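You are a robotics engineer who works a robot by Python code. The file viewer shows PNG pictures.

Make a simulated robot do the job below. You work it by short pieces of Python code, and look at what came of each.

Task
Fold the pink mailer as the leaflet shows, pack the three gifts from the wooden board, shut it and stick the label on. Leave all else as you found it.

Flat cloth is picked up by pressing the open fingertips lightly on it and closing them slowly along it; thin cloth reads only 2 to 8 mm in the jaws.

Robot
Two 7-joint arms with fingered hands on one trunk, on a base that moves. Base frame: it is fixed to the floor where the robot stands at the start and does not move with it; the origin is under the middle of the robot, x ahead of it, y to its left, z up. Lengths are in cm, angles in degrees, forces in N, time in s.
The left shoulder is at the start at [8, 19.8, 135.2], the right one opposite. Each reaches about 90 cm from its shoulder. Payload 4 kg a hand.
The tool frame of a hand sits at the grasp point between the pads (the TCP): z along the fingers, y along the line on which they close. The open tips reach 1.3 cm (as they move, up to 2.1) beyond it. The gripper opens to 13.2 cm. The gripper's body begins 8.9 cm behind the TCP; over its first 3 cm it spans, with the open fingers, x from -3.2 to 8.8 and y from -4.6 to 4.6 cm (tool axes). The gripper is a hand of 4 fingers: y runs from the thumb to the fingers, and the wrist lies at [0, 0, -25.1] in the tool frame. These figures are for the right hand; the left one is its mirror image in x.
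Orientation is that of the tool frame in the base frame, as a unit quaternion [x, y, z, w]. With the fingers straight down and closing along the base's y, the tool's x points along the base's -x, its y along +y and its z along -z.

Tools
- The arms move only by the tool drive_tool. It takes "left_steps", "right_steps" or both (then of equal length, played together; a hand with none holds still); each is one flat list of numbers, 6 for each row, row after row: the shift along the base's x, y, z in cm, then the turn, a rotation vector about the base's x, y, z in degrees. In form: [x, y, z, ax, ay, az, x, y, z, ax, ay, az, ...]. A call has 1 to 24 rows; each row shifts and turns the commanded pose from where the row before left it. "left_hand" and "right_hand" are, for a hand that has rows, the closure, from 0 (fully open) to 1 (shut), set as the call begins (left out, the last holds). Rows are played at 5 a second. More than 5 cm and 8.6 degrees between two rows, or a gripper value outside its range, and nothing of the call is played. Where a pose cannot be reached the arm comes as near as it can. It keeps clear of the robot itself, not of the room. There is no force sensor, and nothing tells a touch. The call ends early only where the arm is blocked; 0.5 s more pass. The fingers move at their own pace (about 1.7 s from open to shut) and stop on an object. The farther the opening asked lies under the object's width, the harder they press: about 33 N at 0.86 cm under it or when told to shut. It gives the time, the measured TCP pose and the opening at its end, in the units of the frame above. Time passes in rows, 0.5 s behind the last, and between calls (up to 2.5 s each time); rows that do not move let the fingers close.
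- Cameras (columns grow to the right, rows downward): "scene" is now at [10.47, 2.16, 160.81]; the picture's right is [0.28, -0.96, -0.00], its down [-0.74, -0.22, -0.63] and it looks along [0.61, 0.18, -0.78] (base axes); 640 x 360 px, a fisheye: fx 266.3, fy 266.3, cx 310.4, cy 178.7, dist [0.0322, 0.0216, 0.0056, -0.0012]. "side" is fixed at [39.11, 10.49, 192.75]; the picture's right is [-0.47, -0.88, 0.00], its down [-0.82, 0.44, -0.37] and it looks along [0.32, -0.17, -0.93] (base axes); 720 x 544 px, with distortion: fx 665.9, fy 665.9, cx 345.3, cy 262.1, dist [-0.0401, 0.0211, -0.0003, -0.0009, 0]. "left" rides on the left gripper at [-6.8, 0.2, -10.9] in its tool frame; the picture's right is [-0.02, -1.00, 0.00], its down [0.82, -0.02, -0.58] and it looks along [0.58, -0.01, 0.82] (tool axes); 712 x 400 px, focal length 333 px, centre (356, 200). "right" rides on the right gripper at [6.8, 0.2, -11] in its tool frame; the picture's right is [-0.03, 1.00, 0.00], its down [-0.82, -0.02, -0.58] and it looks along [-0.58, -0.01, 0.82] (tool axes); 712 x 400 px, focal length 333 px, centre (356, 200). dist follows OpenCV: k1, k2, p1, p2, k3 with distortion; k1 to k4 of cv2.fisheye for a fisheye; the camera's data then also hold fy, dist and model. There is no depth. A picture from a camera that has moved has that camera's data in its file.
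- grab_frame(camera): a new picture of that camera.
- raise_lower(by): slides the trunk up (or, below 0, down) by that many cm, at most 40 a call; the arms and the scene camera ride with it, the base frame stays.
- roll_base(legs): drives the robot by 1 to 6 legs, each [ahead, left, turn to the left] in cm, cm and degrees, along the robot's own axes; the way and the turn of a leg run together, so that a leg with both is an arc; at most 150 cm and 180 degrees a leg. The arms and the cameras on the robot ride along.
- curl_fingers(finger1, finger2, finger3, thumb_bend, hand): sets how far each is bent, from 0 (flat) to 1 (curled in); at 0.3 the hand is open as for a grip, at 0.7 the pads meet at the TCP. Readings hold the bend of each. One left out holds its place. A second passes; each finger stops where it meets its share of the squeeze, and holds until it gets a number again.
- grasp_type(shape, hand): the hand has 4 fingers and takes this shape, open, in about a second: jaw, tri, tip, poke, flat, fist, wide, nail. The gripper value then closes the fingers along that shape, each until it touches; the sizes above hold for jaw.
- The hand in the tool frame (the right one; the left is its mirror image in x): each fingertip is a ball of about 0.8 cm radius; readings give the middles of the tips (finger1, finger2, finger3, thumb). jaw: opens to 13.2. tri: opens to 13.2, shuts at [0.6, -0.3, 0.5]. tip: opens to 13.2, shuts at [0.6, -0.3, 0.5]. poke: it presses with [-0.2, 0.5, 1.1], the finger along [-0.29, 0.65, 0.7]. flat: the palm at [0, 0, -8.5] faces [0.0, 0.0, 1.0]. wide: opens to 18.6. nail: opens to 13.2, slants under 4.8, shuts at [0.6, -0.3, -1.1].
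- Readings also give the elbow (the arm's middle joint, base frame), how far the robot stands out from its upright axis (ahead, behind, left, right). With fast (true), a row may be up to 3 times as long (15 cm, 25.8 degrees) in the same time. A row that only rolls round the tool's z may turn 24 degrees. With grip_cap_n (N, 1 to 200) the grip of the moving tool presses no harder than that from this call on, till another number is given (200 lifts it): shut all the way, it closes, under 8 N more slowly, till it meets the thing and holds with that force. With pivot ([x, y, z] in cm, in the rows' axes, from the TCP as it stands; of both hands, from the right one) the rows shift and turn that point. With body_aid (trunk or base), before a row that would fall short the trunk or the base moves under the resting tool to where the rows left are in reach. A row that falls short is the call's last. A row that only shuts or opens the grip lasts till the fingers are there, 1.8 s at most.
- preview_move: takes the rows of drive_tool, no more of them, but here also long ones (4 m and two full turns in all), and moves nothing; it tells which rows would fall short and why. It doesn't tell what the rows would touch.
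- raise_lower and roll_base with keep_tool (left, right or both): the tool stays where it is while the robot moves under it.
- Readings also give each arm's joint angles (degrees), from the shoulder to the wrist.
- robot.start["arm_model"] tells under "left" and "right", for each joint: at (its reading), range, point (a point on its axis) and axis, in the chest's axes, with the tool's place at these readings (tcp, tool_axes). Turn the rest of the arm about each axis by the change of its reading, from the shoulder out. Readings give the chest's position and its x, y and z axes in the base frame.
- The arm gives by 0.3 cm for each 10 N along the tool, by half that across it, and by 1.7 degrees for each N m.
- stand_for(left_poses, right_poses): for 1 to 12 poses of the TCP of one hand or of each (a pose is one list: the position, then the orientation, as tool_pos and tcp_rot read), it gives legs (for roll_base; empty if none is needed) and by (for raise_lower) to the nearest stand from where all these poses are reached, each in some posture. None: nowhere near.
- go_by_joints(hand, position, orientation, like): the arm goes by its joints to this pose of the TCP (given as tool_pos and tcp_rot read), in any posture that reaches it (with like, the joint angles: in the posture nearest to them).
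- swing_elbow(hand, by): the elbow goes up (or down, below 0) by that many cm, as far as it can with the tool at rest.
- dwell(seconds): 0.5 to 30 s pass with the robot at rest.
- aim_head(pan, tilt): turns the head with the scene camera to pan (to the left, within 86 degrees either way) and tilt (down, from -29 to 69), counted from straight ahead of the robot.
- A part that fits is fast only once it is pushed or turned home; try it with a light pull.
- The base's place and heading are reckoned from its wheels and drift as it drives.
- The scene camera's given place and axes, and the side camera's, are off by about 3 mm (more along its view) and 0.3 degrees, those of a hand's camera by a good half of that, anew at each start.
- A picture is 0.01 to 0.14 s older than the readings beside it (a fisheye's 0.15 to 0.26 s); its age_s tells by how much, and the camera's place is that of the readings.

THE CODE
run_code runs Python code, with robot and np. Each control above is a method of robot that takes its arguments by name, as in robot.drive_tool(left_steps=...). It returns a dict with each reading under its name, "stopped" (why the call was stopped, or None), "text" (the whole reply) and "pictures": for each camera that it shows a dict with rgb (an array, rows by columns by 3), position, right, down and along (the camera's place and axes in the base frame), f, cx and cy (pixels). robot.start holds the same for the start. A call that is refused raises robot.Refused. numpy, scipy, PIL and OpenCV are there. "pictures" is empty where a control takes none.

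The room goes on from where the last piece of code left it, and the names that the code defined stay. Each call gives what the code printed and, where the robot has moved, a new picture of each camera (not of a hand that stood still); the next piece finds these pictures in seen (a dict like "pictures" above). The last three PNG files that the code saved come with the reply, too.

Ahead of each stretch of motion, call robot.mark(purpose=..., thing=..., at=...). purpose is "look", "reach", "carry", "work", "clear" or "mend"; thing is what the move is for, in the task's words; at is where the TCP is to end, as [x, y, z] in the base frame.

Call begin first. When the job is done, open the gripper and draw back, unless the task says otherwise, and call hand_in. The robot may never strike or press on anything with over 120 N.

Request:
begin()

```text
The code runs in /workdir/runs/start0.
clock: 0.0
left_tool_pos: [39.54, 23.61, 95.92]
left_tcp_rot: [-0.001, 1.0, -0.001, 0.0]
left_width: 13.2
left_shape: jaw
left_bend: [0.3, 0.3, 0.3, 0.3]
left_fingertips: [[-1.7, 7.42, 0.54], [1.77, 7.42, 0.52], [1.79, -7.4, 0.5], [-1.84, -7.34, 0.56]]
left_joint angles: [6.8, -44.7, 85.5, 71.2, 58.8, -146.3, 141.9]
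left_elbow: [9.97, 19.98, 112.62]
right_tool_pos: [36.39, -13.66, 99.41]
right_tcp_rot: [0.0, 1.0, 0.0, -0.001]
right_width: 13.19
right_shape: jaw
right_bend: [0.3, 0.3, 0.3, 0.3]
right_fingertips: [[1.77, 7.46, 0.52], [-1.86, 7.4, 0.46], [-1.82, -7.37, 0.47], [1.75, -7.41, 0.48]]
right_joint angles: [-12.1, -50.1, 87.9, 80.2, 105.8, 163.9, 27.9]
right_elbow: [8.04, -20.01, 113.58]
trunk travel left (down, up): [-76.2, 7.8]
robot x, y, heading: [0.32, 0.24, 0.1]
stands out: [48.9, 27.5, 31.9, 28.8]
chest position: [-0.0, 0.13, 135.15]
chest axes: [[1.0, 0.0, -0.001], [0.0, 1.0, -0.0001], [0.001, 0.0001, 1.0]]
head pan, tilt: [16.3, 50.8]
at 0 s; pictures: scene, right, left, side
```

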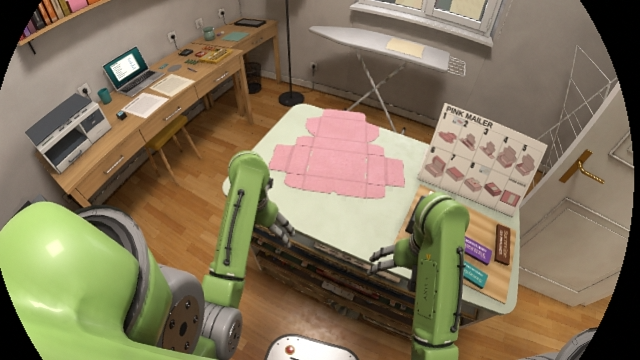

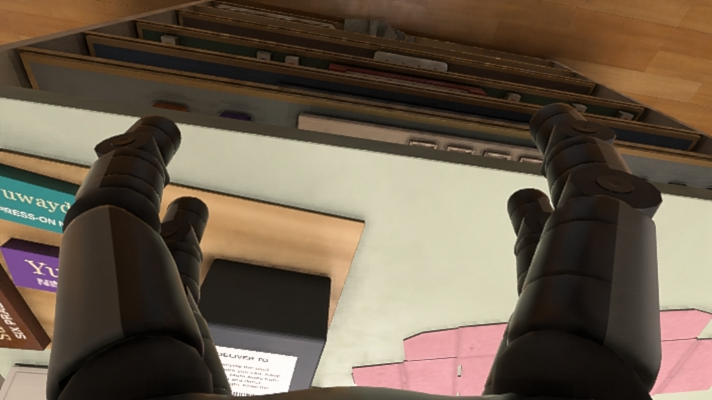

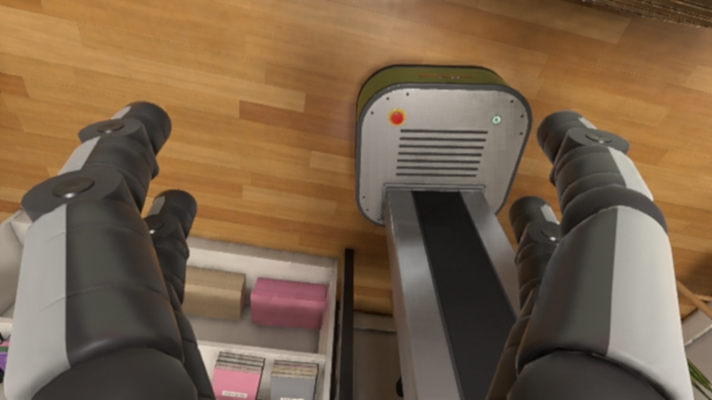

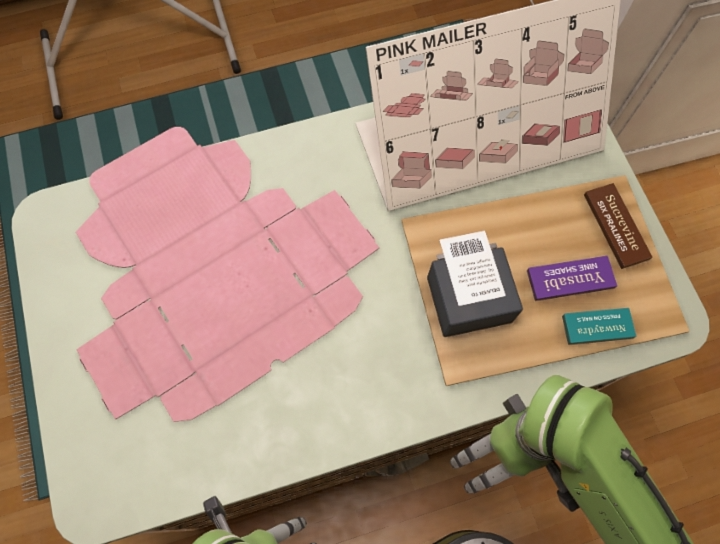

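```python
import cv2, json
from PIL import Image
print(robot.start.keys())
print(robot.start['text'][:3000])
P=robot.start['pictures']
for k,v in P.items():
    print(k,{a:(b if a!='rgb' else b.shape) for a,b in v.items()})
print(robot.start['arm_model'])
def save(name,img,box=None,s=1):
    if box: img=img[box[1]:box[3],box[0]:box[2]]
    if s!=1: img=cv2.resize(img,None,fx=s,fy=s,interpolation=cv2.INTER_CUBIC)
    Image.fromarray(img).save(name)
save('leaf.png',P['side']['rgb'],(355,0,635,215),5)
save('blank.png',P['side']['rgb'],(60,110,400,440),4)
save('leaf2.png',P['scene']['rgb'],(410,95,560,225),7)
```

```text
dict_keys(['stopped', 'text', 'clock', 'left_tool_pos', 'left_tcp_rot', 'left_width', 'left_shape', 'left_bend', 'left_fingertips', 'left_joint angles', 'left_elbow', 'right_tool_pos', 'right_tcp_rot', 'right_width', 'right_shape', 'right_bend', 'right_fingertips', 'right_joint angles', 'right_elbow', 'trunk travel left (down, up)', 'robot x, y, heading', 'stands out', 'chest position', 'chest axes', 'head pan, tilt', 'pictures', 'arm_model'])
clock: 0.0
left_tool_pos: [39.54, 23.61, 95.92]
left_tcp_rot: [-0.001, 1.0, -0.001, 0.0]
left_width: 13.2
left_shape: jaw
left_bend: [0.3, 0.3, 0.3, 0.3]
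left_fingertips: [[-1.7, 7.42, 0.54], [1.77, 7.42, 0.52], [1.79, -7.4, 0.5], [-1.84, -7.34, 0.56]]
left_joint angles: [6.8, -44.7, 85.5, 71.2, 58.8, -146.3, 141.9]
left_elbow: [9.97, 19.98, 112.62]
right_tool_pos: [36.39, -13.66, 99.41]
right_tcp_rot: [0.0, 1.0, 0.0, -0.001]
right_width: 13.19
right_shape: jaw
right_bend: [0.3, 0.3, 0.3, 0.3]
right_fingertips: [[1.77, 7.46, 0.52], [-1.86, 7.4, 0.46], [-1.82, -7.37, 0.47], [1.75, -7.41, 0.48]]
right_joint angles: [-12.1, -50.1, 87.9, 80.2, 105.8, 163.9, 27.9]
right_elbow: [8.04, -20.01, 113.58]
trunk travel left (down, up): [-76.2, 7.8]
robot x, y, heading: [0.32, 0.24, 0.1]
stands out: [48.9, 27.5, 31.9, 28.8]
chest position: [-0.0, 0.13, 135.15]
chest axes: [[1.0, 0.0, -0.001], [0.0, 1.0, -0.0001], [0.001, 0.0001, 1.0]]
head pan, tilt: [16.3, 50.8]
scene {'position': array([ 10.47,   2.16, 160.81]), 'right': array([ 2.809e-01, -9.597e-01, -1.000e-04]), 'down': array([-0.7446, -0.2178, -0.631 ]), 'along': array([ 0.6056,  0.1774, -0.7758]), 'f': 266.3, 'cx': 310.4, 'cy': 178.7, 'fy': 266.3, 'dist': array([ 0.0322,  0.0216,  0.0056, -0.0012]), 'model': 'fisheye', 'age_s': 0.216, 'rgb': (360, 640, 3)}
right {'position': array([ 29.55, -13.6 , 110.41]), 'right': array([ 2.580e-02,  9.997e-01, -4.000e-04]), 'down': array([ 0.8161, -0.0208,  0.5776]), 'along': array([ 0.5774, -0.0153, -0.8164]), 'f': 333.1, 'cx': 356.0, 'cy': 200.0, 'age_s': 0.041, 'rgb': (400, 712, 3)}
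left {'position': array([ 46.26,  23.74, 106.89]), 'right': array([ 2.450e-02, -9.997e-01, -8.000e-04]), 'down': array([-0.8161, -0.0205,  0.5776]), 'along': array([-0.5774, -0.0135, -0.8164]), 'f': 333.1, 'cx': 356.0, 'cy': 200.0, 'age_s': 0.05, 'rgb': (400, 712, 3)}
side {'position': array([ 39.11,  10.49, 192.75]), 'right': array([-0.4676, -0.8839,  0.    ]), 'down': array([-0.8228,  0.4353, -0.3655]), 'along': array([ 0.3231, -0.1709, -0.9308]), 'f': 665.9, 'cx': 345.3, 'cy': 262.1, 'fy': 665.9, 'dist': array([-0.0401,  0.0211, -0.0003, -0.0009,  0.    ]), 'model': 'radial', 'age_s': 0.044, 'rgb': (544, 720, 3)}
{'left': {'at': [6.83, -44.67, 85.48, 71.21, 58.76, -146.32, 141.93], 'range': [[-107.0, 107.0], [-66.0, 124.0], [-26.0, 95.0], [2.0, 147.0], [-164.0, 164.0], [-164.0, 164.0], [-172.0, 172.0]], 'point': [[7.86, 19.73, 10.03], [7.87, 19.73, 0.02], [-3.85, 18.33, -11.93], [9.77, 19.96, -22.27], [20.1, 21.2, -21.94], [39.19, 23.48, -14.15], [39.2, 23.49, -21.15]], 'axis': [[-0.001, -0.0001, 1.0], [0.1189, -0.9929, 0.0], [0.1189, -0.9929, 0.0], [0.1189, -0.9929, 0.0], [-0.9201, -0.1102, -0.3758], [-0.6831, -0.5341, 0.4982], [-0.002, -0.0011, 1.0]], 'slides': [False, False, False, False, False, False, False], 'tcp': [39.24, 23.51, -39.28], 'tool_axes': [[-1.0, 0.0007, -0.002], [0.0007, 1.0, 0.0011], [0.002, 0.0011, -1.0]]}, 'right': {'at': [-12.06, -50.08, 87.95, 80.19, 105.82, 163.86, 27.89], 'range': [[-107.0, 107.0], [-66.0, 124.0], [-26.0, 95.0], [2.0, 147.0], [-164.0, 164.0], [-164.0, 164.0], [-172.0, 172.0]], 'point': [[7.86, -19.77, 10.02], [7.87, -19.77, 0.02], [-4.72, -22.46, -10.77], [8.15, -19.71, -21.8], [18.24, -17.56, -20.38], [36.13, -13.73, -10.61], [36.14, -13.73, -17.61]], 'axis': [[0.001, 0.0001, -1.0], [0.209, -0.9779, 0.0001], [0.209, -0.9779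, 0.0001], [0.209, -0.9779, 0.0001], [0.8625, 0.1844, 0.4712], [0.766, 0.4051, -0.4992], [0.0012, 0.0002, -1.0]], 'slides': [False, False, False, False, False, False, False], 'tcp': [36.16, -13.73, -35.74], 'tool_axes': [[-1.0, 0.0, -0.0012], [0.0, 1.0, 0.0002], [0.0012, 0.0002, -1.0]]}}
at 0 s; pictures: leaf.png, blank.png, leaf2.png
```

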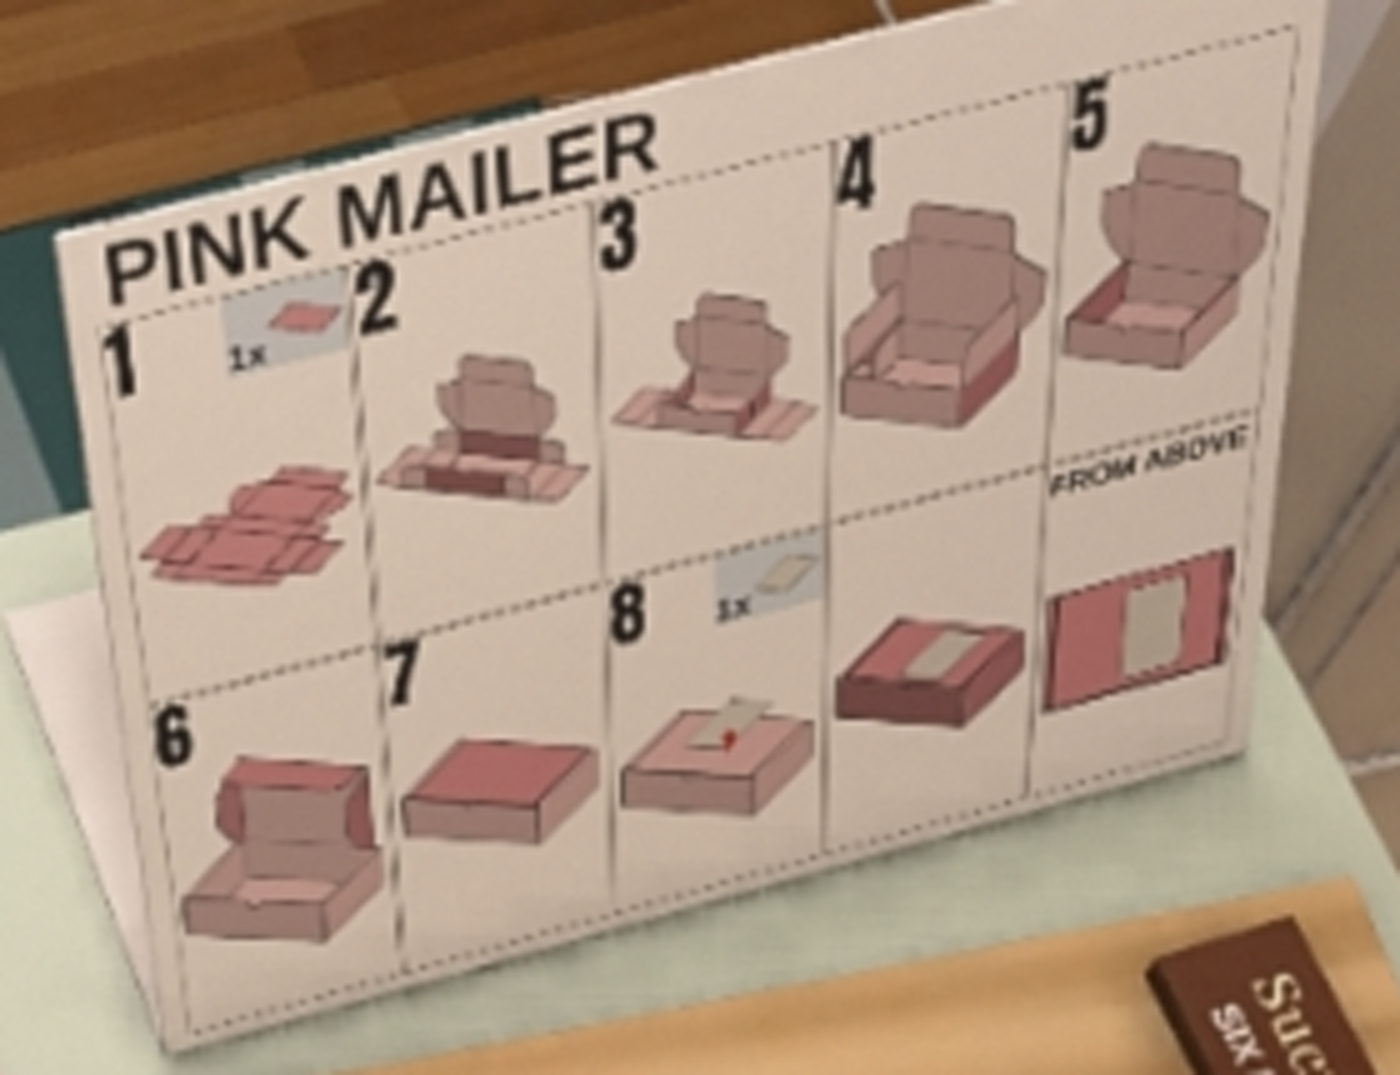

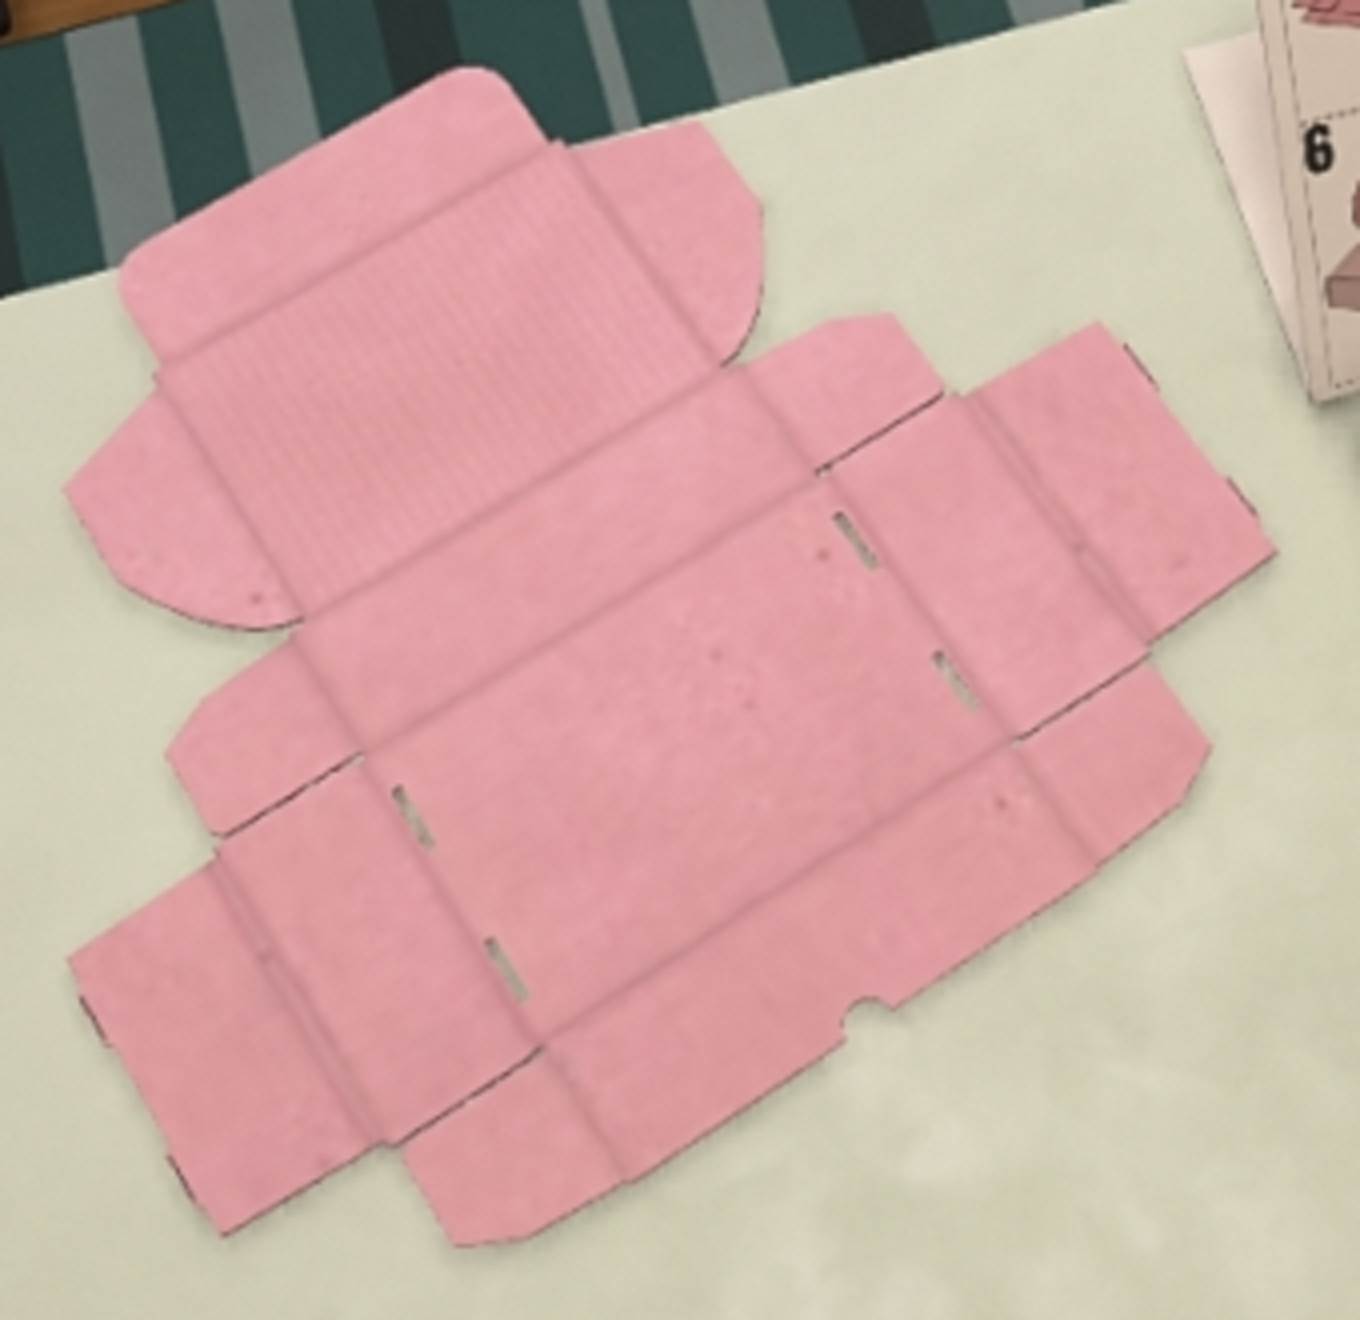

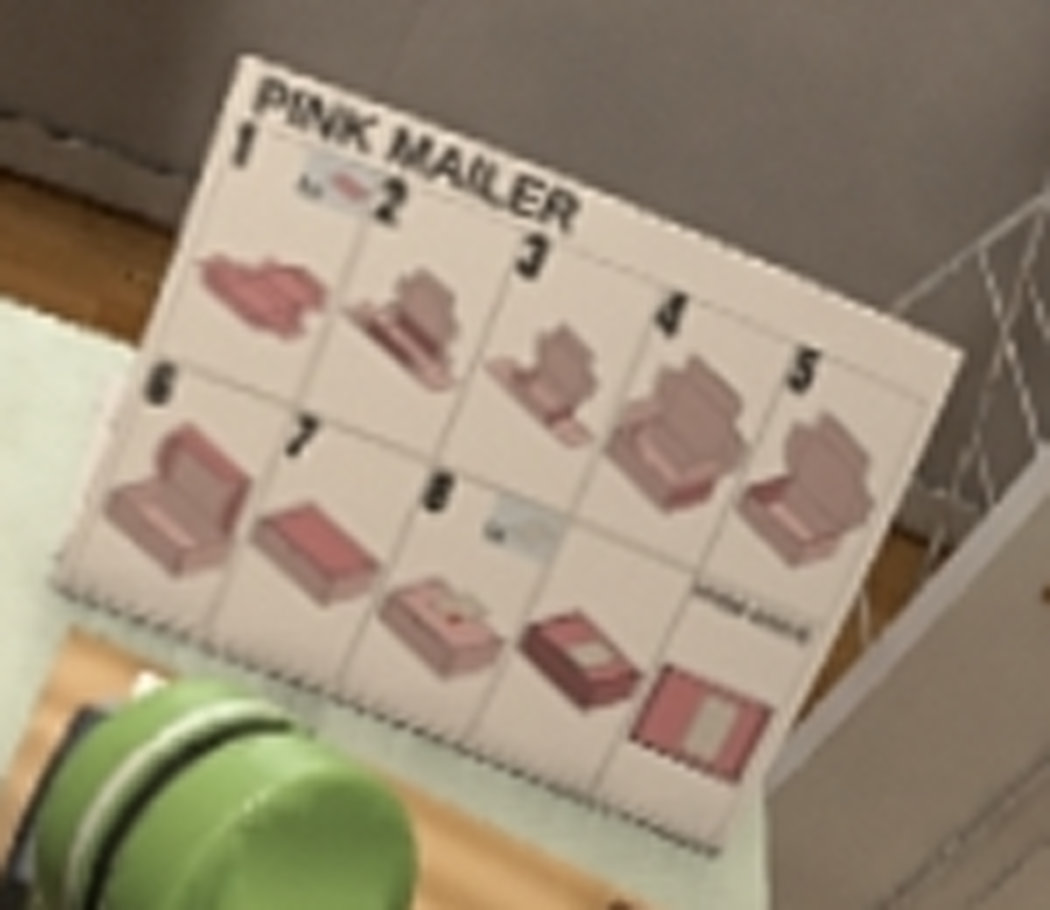

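```python
def avg(cam,n=8):
    fr=[robot.grab_frame(camera=cam)['pictures'][cam] for _ in range(n)]
    p=dict(fr[-1]); p['rgb']=np.clip(np.mean([f['rgb'].astype(float) for f in fr],0)+.5,0,255).astype(np.uint8); return p
def Rcam(p): return np.array([p['right'],p['down'],p['along']],float)
def Kof(p): return np.array([[p['f'],0,p['cx']],[0,p.get('fy',p['f']),p['cy']],[0,0,1.]])
def ray(p,uv):
    uv=np.array(uv,float).reshape(-1,1,2)
    if p.get('model')=='fisheye': n=cv2.fisheye.undistortPoints(uv,Kof(p),np.array(p['dist'],float))
    elif 'dist' in p: n=cv2.undistortPoints(uv,Kof(p),np.array(p['dist'],float))
    else: n=cv2.undistortPoints(uv,Kof(p),None)
    n=n.reshape(-1,2); d=np.c_[n,np.ones(len(n))]@Rcam(p)
    return d/np.linalg.norm(d,axis=1,keepdims=True)
def proj(p,X):
    X=np.array(X,float).reshape(-1,3); c=(X-p['position'])@Rcam(p).T
    if p.get('model')=='fisheye':
        r=np.hypot(c[:,0],c[:,1]); th=np.arctan2(r,c[:,2]); k=p['dist']
        td=th*(1+k[0]*th**2+k[1]*th**4+k[2]*th**6+k[3]*th**8); s=td/np.maximum(r,1e-9)
        return np.c_[p['f']*c[:,0]*s+p['cx'],p['fy']*c[:,1]*s+p['cy']]
    u,_=cv2.projectPoints(c.reshape(-1,1,3),np.zeros(3),np.zeros(3),Kof(p),np.array(p.get('dist',np.zeros(5)),float))
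    return u.reshape(-1,2)
def onz(p,uv,z):
    d=ray(p,uv); t=(z-p['position'][2])/d[:,2]; return p['position']+d*t[:,None]
def tri(obs):
    A=np.zeros((3,3));b=np.zeros(3)
    for p,uv in obs:
        d=ray(p,uv)[0];M=np.eye(3)-np.outer(d,d);A+=M;b+=M@p['position']
    X=np.linalg.solve(A,b)
    return X,[np.round(proj(p,X)[0]-uv,1) for p,uv in obs]
S0=avg('side',10); C0=avg('scene',10); R0=avg('right',4)
print(robot.grab_frame(camera='side')['clock'] if 'clock' in robot.grab_frame(camera='side') else None)
save('a.png',C0['rgb'],(255,95,425,215),8)
save('b.png',R0['rgb'],(150,180,712,400),2.5)
save('c.png',S0['rgb'],(395,160,715,400),4)
```

```text
None
at 0 s; pictures: a.png, b.png, c.png
```

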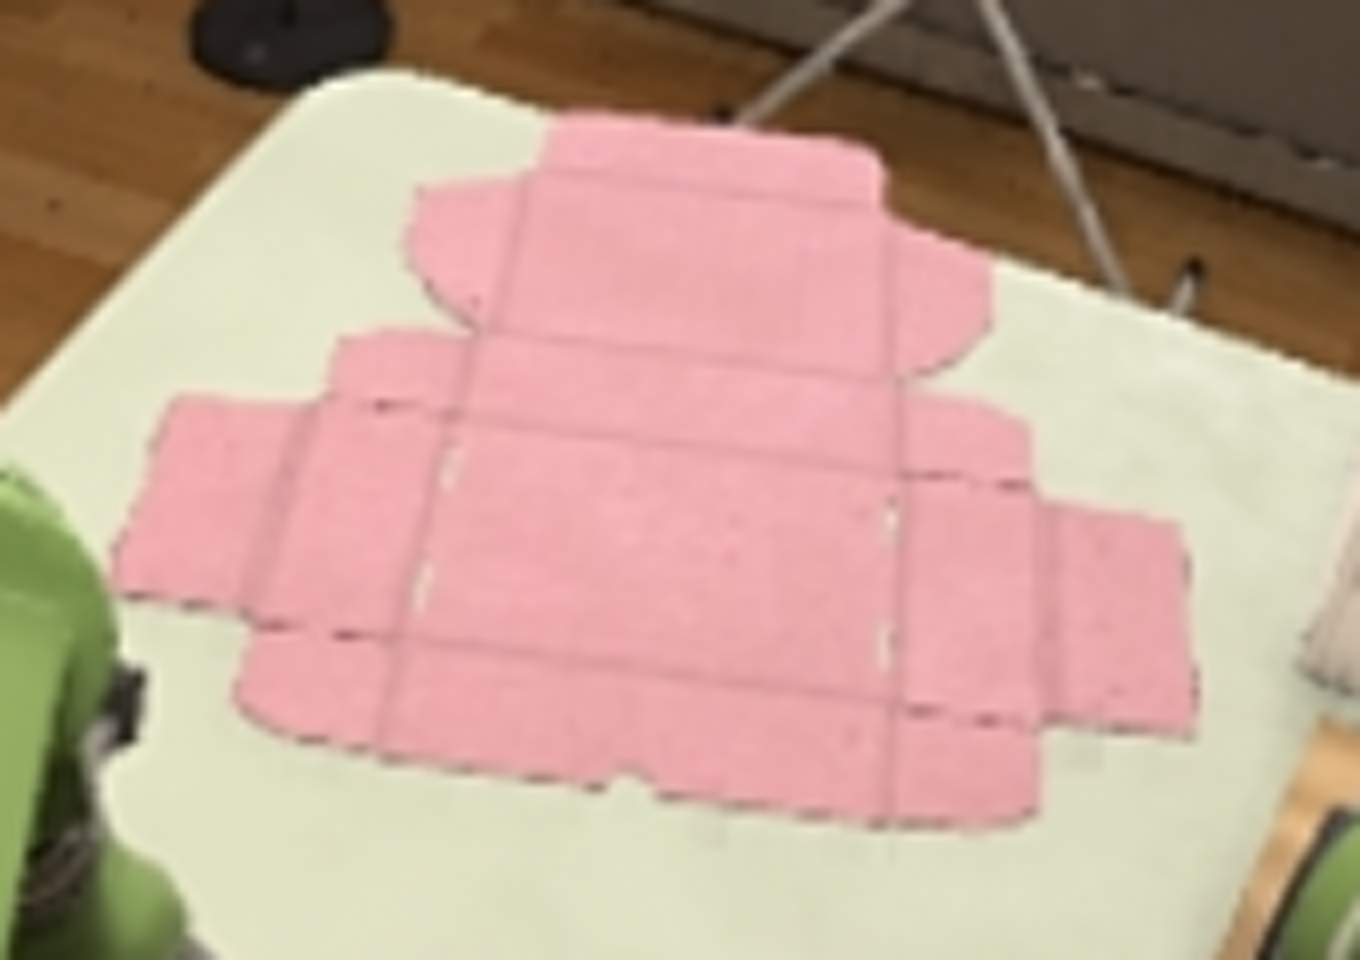

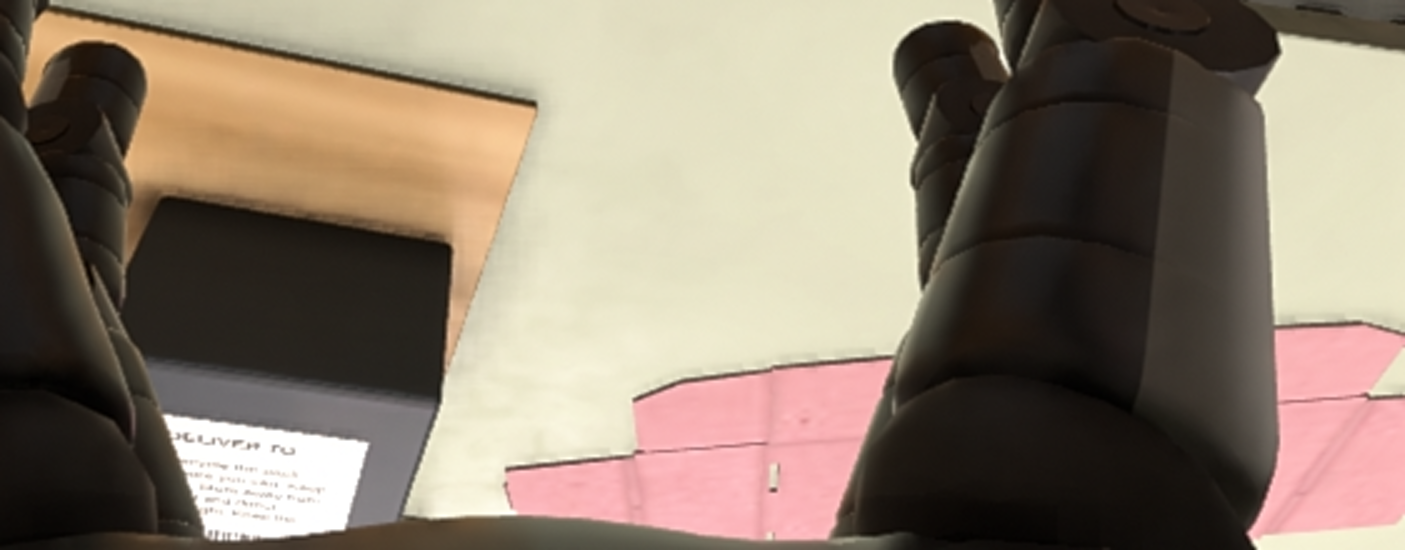

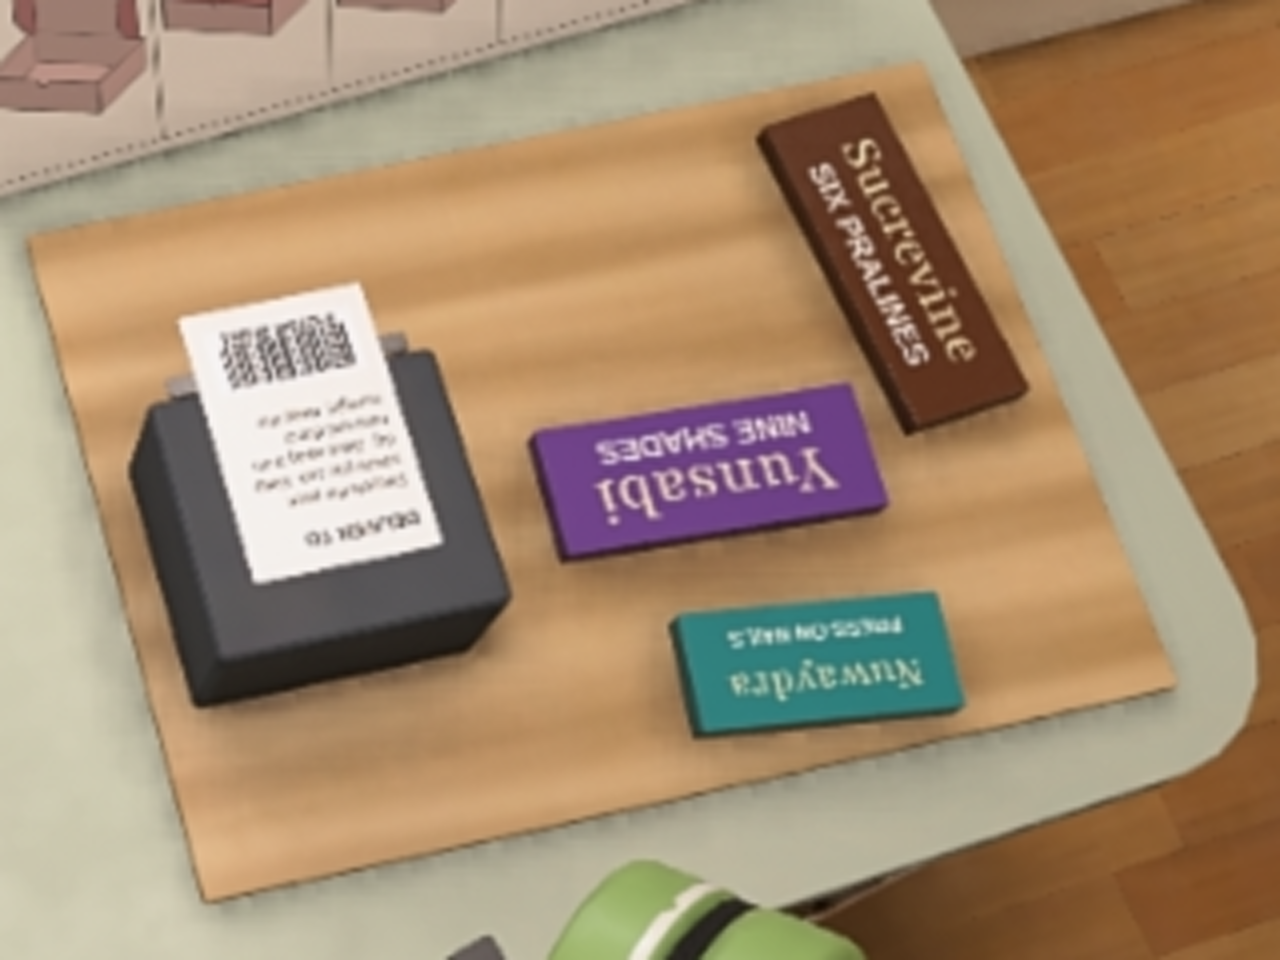

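```python
def U(box,s): return lambda u,v: np.array([box[0]+(u+.5)/s-.5, box[1]+(v+.5)/s-.5])
us=U((60,110),4); uc=U((255,95),8); ur=U((150,180),2.5); ub=U((395,160),4)
pts={
'R inner front':[(S0,us(1277,551)),(C0,uc(1195,738)),(R0,ur(505,468))],
'R inner back':[(S0,us(1100,321)),(C0,uc(1183,522))],
'L inner back':[(S0,us(68,960)),(C0,uc(175,395))],
'L inner front':[(S0,us(224,1236)),(C0,uc(108,592))],
'FR ear':[(S0,us(1212,745)),(C0,uc(1040,812)),(R0,ur(634,400))],
'floor FR':[(S0,us(1015,740)),(C0,uc(898,708)),(R0,ur(768,444))],
'floor FL':[(S0,us(543,1047)),(C0,uc(402,636))],
'floor BL':[(S0,us(362,752)),(C0,uc(458,412))],
'floor BR':[(S0,us(826,470)),(C0,uc(900,474))],
'front R':[(S0,us(1099,864)),(C0,uc(888,825)),(R0,ur(772,369))],
'slot FR':[(S0,us(957,680)),(C0,uc(886,645)),(R0,ur(773,476))],
'board NL':[(S0,ub(205,902)),(R0,ur(537,104))],
'label NL':[(S0,ub(256,584)),(R0,ur(369,441))],
'printer top NL':[(S0,ub(218,661)),(R0,ur(440,402))],
'printer bot NL':[(S0,ub(197,707)),(R0,ur(452,243))],
}
for k,o in pts.items():
    X,e=tri(o); print(k,X.round(2),e, tri([o[0],o[-1]])[0].round(2))
```

```text
R inner front [ 75.84 -15.33  85.44] [array([-1.2,  1.9]), array([ 1.3, -0.8]), array([ 0.6, -1.6])] [ 75.97 -15.53  85.64]
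R inner back [ 89.95 -13.91  84.76] [array([-1.4,  0.9]), array([0.7, 0. ])] [ 89.95 -13.91  84.76]
L inner back [83.28 37.73 85.39] [array([-1.7,  1.6]), array([ 0.9, -0. ])] [83.28 37.73 85.39]
L inner front [69.67 35.94 85.41] [array([-1.4,  1.4]), array([ 0.8, -0. ])] [69.67 35.94 85.41]
FR ear [69.35 -8.5  85.53] [array([-1.7,  1.9]), array([ 1.2, -0.5]), array([-0. , -0.9])] [69.4  -8.7  85.71]
floor FR [73.26 -1.2  85.8 ] [array([-1.4,  2.4]), array([ 0.9, -0.8]), array([-1.1, -0.9])] [73.35 -1.34 85.99]
floor FL [70.66 21.61 85.79] [array([-1.5,  1.4]), array([ 0.8, -0. ])] [70.66 21.61 85.79]
floor BL [86.11 23.43 85.32] [array([-1.3,  1.1]), array([ 0.7, -0. ])] [86.11 23.43 85.32]
floor BR [88.97  0.57 84.75] [array([-2.7,  2. ]), array([ 1.4, -0. ])] [88.97  0.57 84.75]
front R [66.88 -1.84 85.49] [array([-1.6,  2.4]), array([ 1.1, -0.7]), array([-0.9, -0.9])] [66.95 -2.01 85.7 ]
slot FR [76.95 -0.22 85.61] [array([-1.7,  2.1]), array([ 1.2, -0.6]), array([-0.3, -0.9])] [77.   -0.43 85.81]
board NL [ 49.79 -13.45  85.47] [array([-0.6,  0.7]), array([-1.4,  0.6])] [ 49.79 -13.45  85.47]
label NL [ 58.76 -19.82  93.75] [array([-0.4,  0.2]), array([-0.8,  0.2])] [ 58.76 -19.82  93.75]
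printer top NL [ 56.84 -17.04  93.41] [array([-0.2,  0.1]), array([-0.3,  0.1])] [ 56.84 -17.04  93.41]
printer bot NL [ 56.86 -17.19  86.05] [array([-0.7,  0.5]), array([-1.3,  0.4])] [ 56.86 -17.19  86.05]
at 0 s; pictures: none, as the robot has not moved
```

```python
ZT=85.3
def topview(p,z,x0,x1,y0,y1,s=10,grid=5,T=None):
    xs=x1-(np.arange(int((x1-x0)*s))+.5)/s; ys=y1-(np.arange(int((y1-y0)*s))+.5)/s
    Y,X=np.meshgrid(ys,xs); Pn=np.c_[X.ravel(),Y.ravel(),np.full(X.size,z)]
    if T is not None: Pn=T(Pn)
    uv=proj(p,Pn).reshape(X.shape+(2,)).astype(np.float32)
    im=cv2.remap(p['rgb'],uv[...,0],uv[...,1],cv2.INTER_CUBIC).copy()
    if grid:
        o=im.copy()
        for x in np.arange(np.ceil(x0/grid)*grid,x1,grid):
            r=int((x1-x)*s); cv2.line(o,(0,r),(im.shape[1],r),(0,0,255),1); cv2.putText(im,'%g'%x,(2,r-2),0,.45,(0,0,160),1);cv2.putText(o,'%g'%x,(2,r-2),0,.45,(0,0,160),1)
        for y in np.arange(np.ceil(y0/grid)*grid,y1,grid):
            c=int((y1-y)*s); cv2.line(o,(c,0),(c,im.shape[0]),(0,0,255),1); cv2.putText(im,'%g'%y,(c+2,12),0,.45,(0,0,160),1);cv2.putText(o,'%g'%y,(c+2,12),0,.45,(0,0,160),1)
        im=cv2.addWeighted(im,.75,o,.25,0)
    return im
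save('a.png',topview(S0,85.5,30,125,-65,55,11))
def sp(u,v,z=85.5): return onz(S0,us(u,v),z)[0]
c={k:sp(*v) for k,v in dict(FR=(1015,740),FL=(543,1047),BL=(362,752),BR=(826,470)).items()}
for k,v in c.items(): print(k,v.round(2))
O=np.mean(list(c.values()),0)
ey=(c['FL']+c['BL']-c['FR']-c['BR']); ex=(c['BL']+c['BR']-c['FL']-c['FR'])
print(O,np.linalg.norm(ex)/2,np.linalg.norm(ey)/2,np.degrees(np.arctan2(ex[1],ex[0])),np.degrees(np.arctan2(-ey[0],ey[1])))
TH=np.radians(6.7)
def Rz(a): return np.array([[np.cos(a),-np.sin(a),0],[np.sin(a),np.cos(a),0],[0,0,1]])
B0=(np.array([O[0],O[1],85.3]),TH)
def b2w(P,B=None):
    B=B or BOX
    return np.array(P,float)@Rz(B[1]).T+B[0]
def w2b(P,B=None):
    B=B or BOX
    return (np.array(P,float)-B[0])@Rz(B[1])
BOX=B0
save('b.png',topview(S0,.2,-18,40,-29,29,22,grid=2,T=b2w))
```

```text
FR [73.63 -1.64 85.5 ]
FL [70.85 21.34 85.5 ]
BL [86.11 23.15 85.5 ]
BR [8.875e+01 6.000e-02 8.550e+01]
[79.83374974 10.72722105 85.5       ] 15.294609942651737 23.188630235826615 6.5842476754219685 6.718444998533063
at 0 s; pictures: a.png, b.png
```

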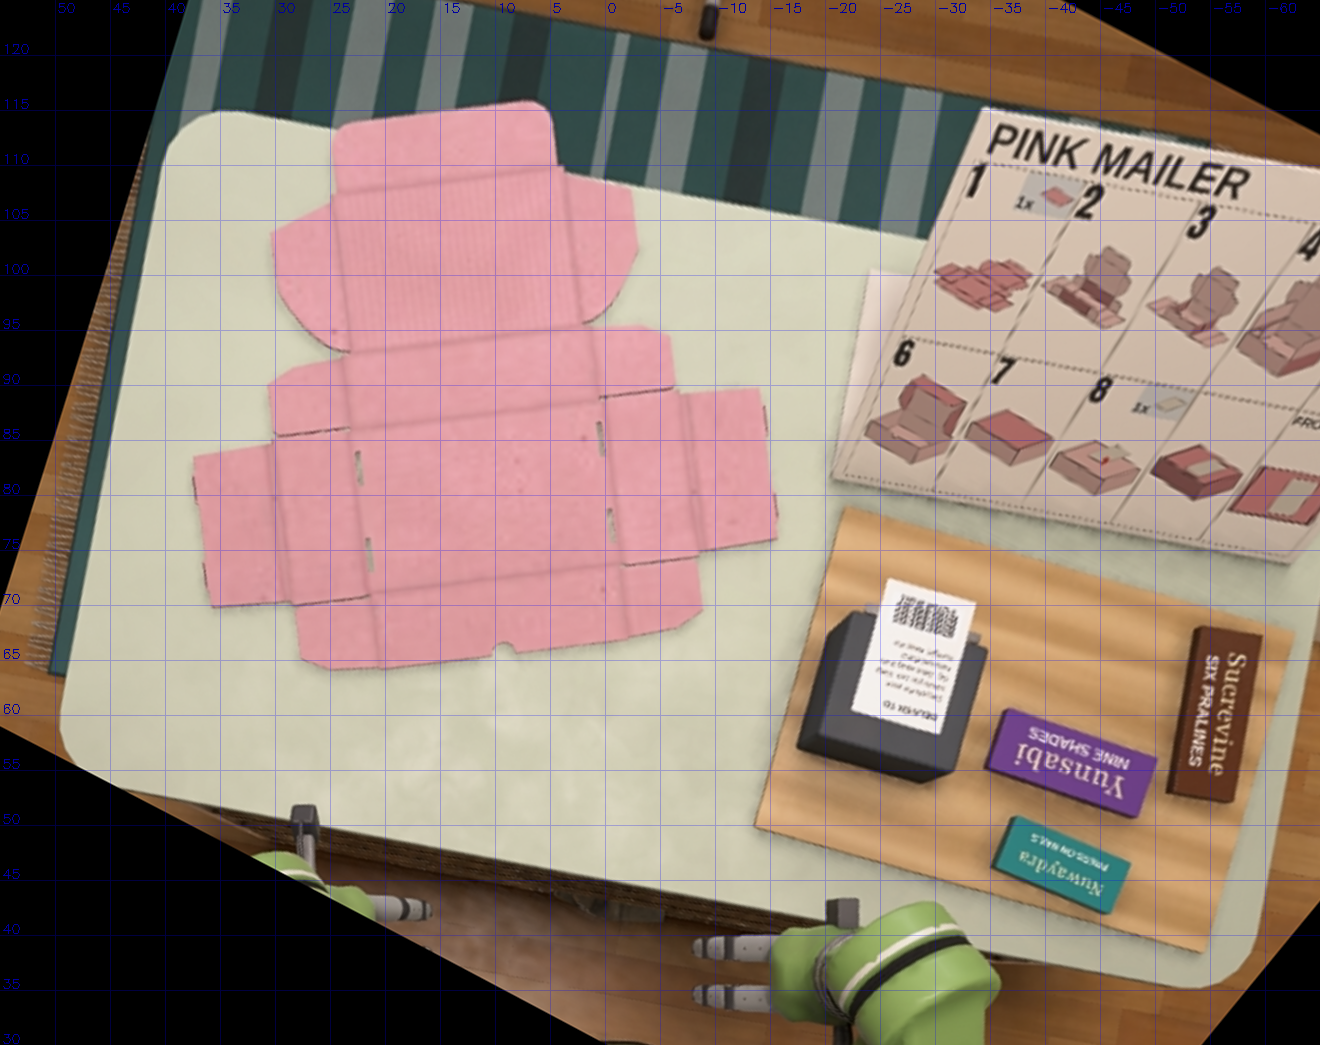

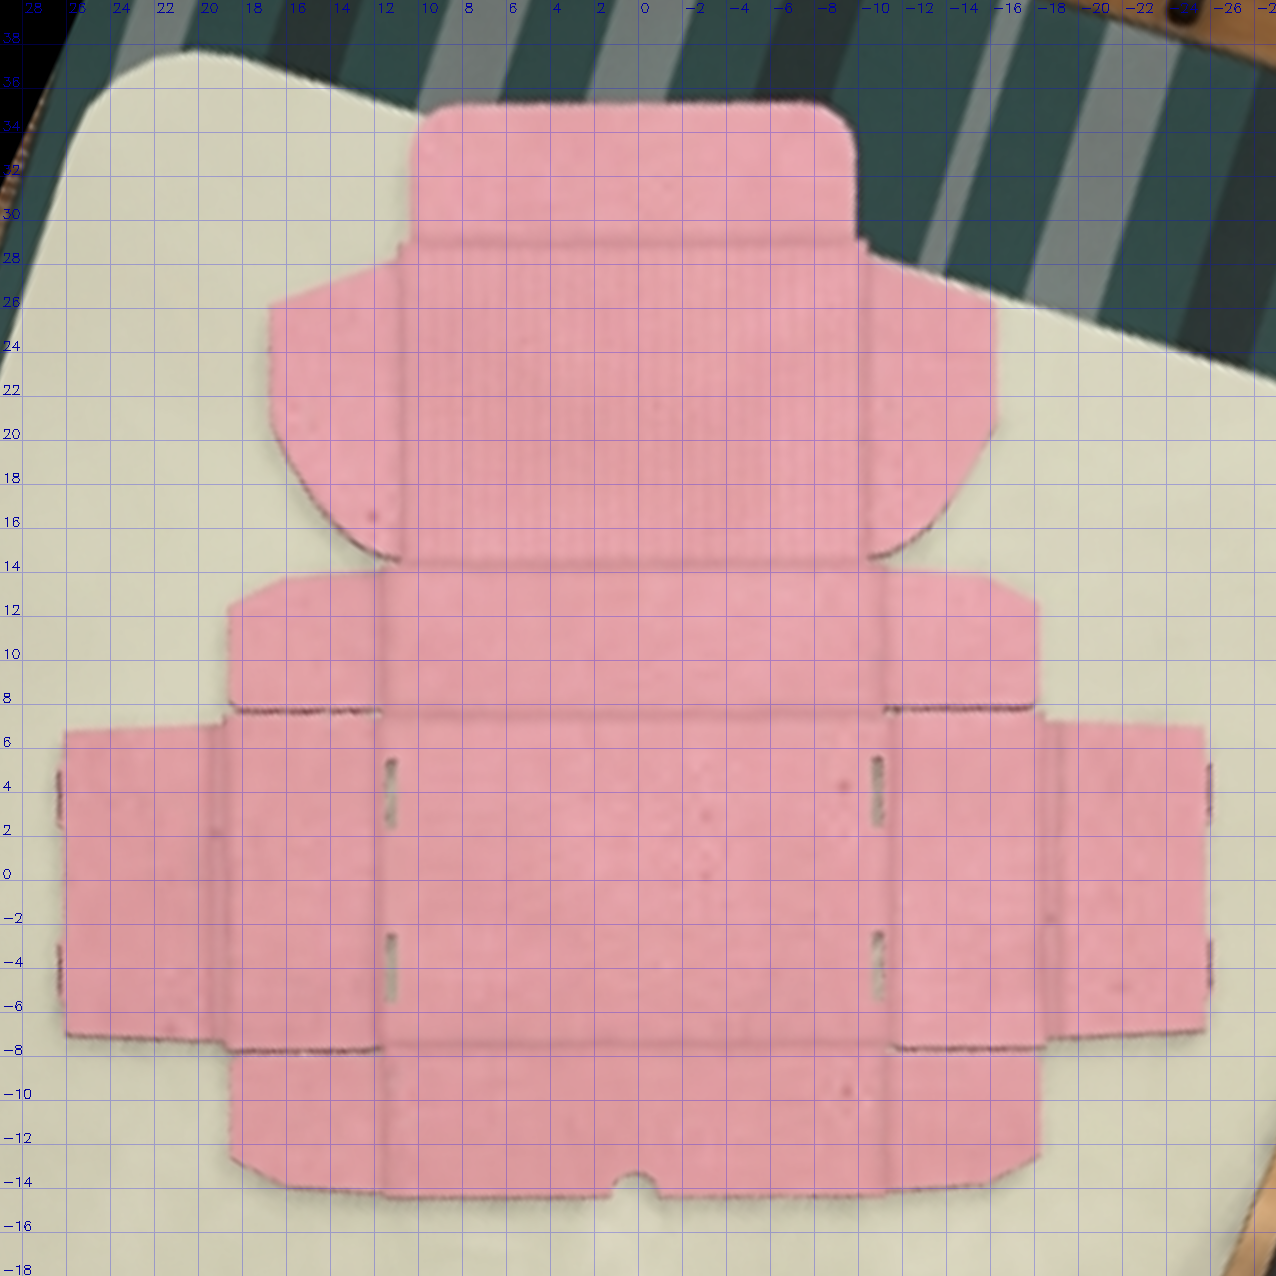

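```python
L0=avg('left',6)
def gam(im,g=.55): return (255*(im/255.)**g).astype(np.uint8)
a=np.hstack([gam(L0['rgb'][80:300,50:230]),gam(L0['rgb'][80:300,490:670])])
save('a.png',a,None,4)
save('b.png',gam(S0['rgb'],.8),(430,360,660,544),5)
save('c.png',gam(R0['rgb'],.6),None,2)
for h in (10,15,20,25): print(h,onz(L0,[(445,84),(360,130),(528,130)],h).round(1))
print(onz(L0,[(445,66)],2).round(1), onz(L0,[(600,12),(700,28)],0).round(1))
print([m for m in dir(robot) if not m.startswith('_')])
```

```text
10 [[ 19.   -2.3  10. ]
 [  4.4  21.6  10. ]
 [  5.6 -30.5  10. ]]
15 [[ 20.4  -1.   15. ]
 [  6.5  21.7  15. ]
 [  7.7 -27.7  15. ]]
20 [[ 21.8   0.4  20. ]
 [  8.7  21.8  20. ]
 [  9.8 -24.9  20. ]]
25 [[ 23.2   1.7  25. ]
 [ 10.8  21.9  25. ]
 [ 11.9 -22.1  25. ]]
[[22.  -3.5  2. ]] [[ 37.  -44.9   0. ]
 [ 33.7 -75.5   0. ]]
['Refused', 'start']
at 0 s; pictures: a.png, b.png, c.png
```

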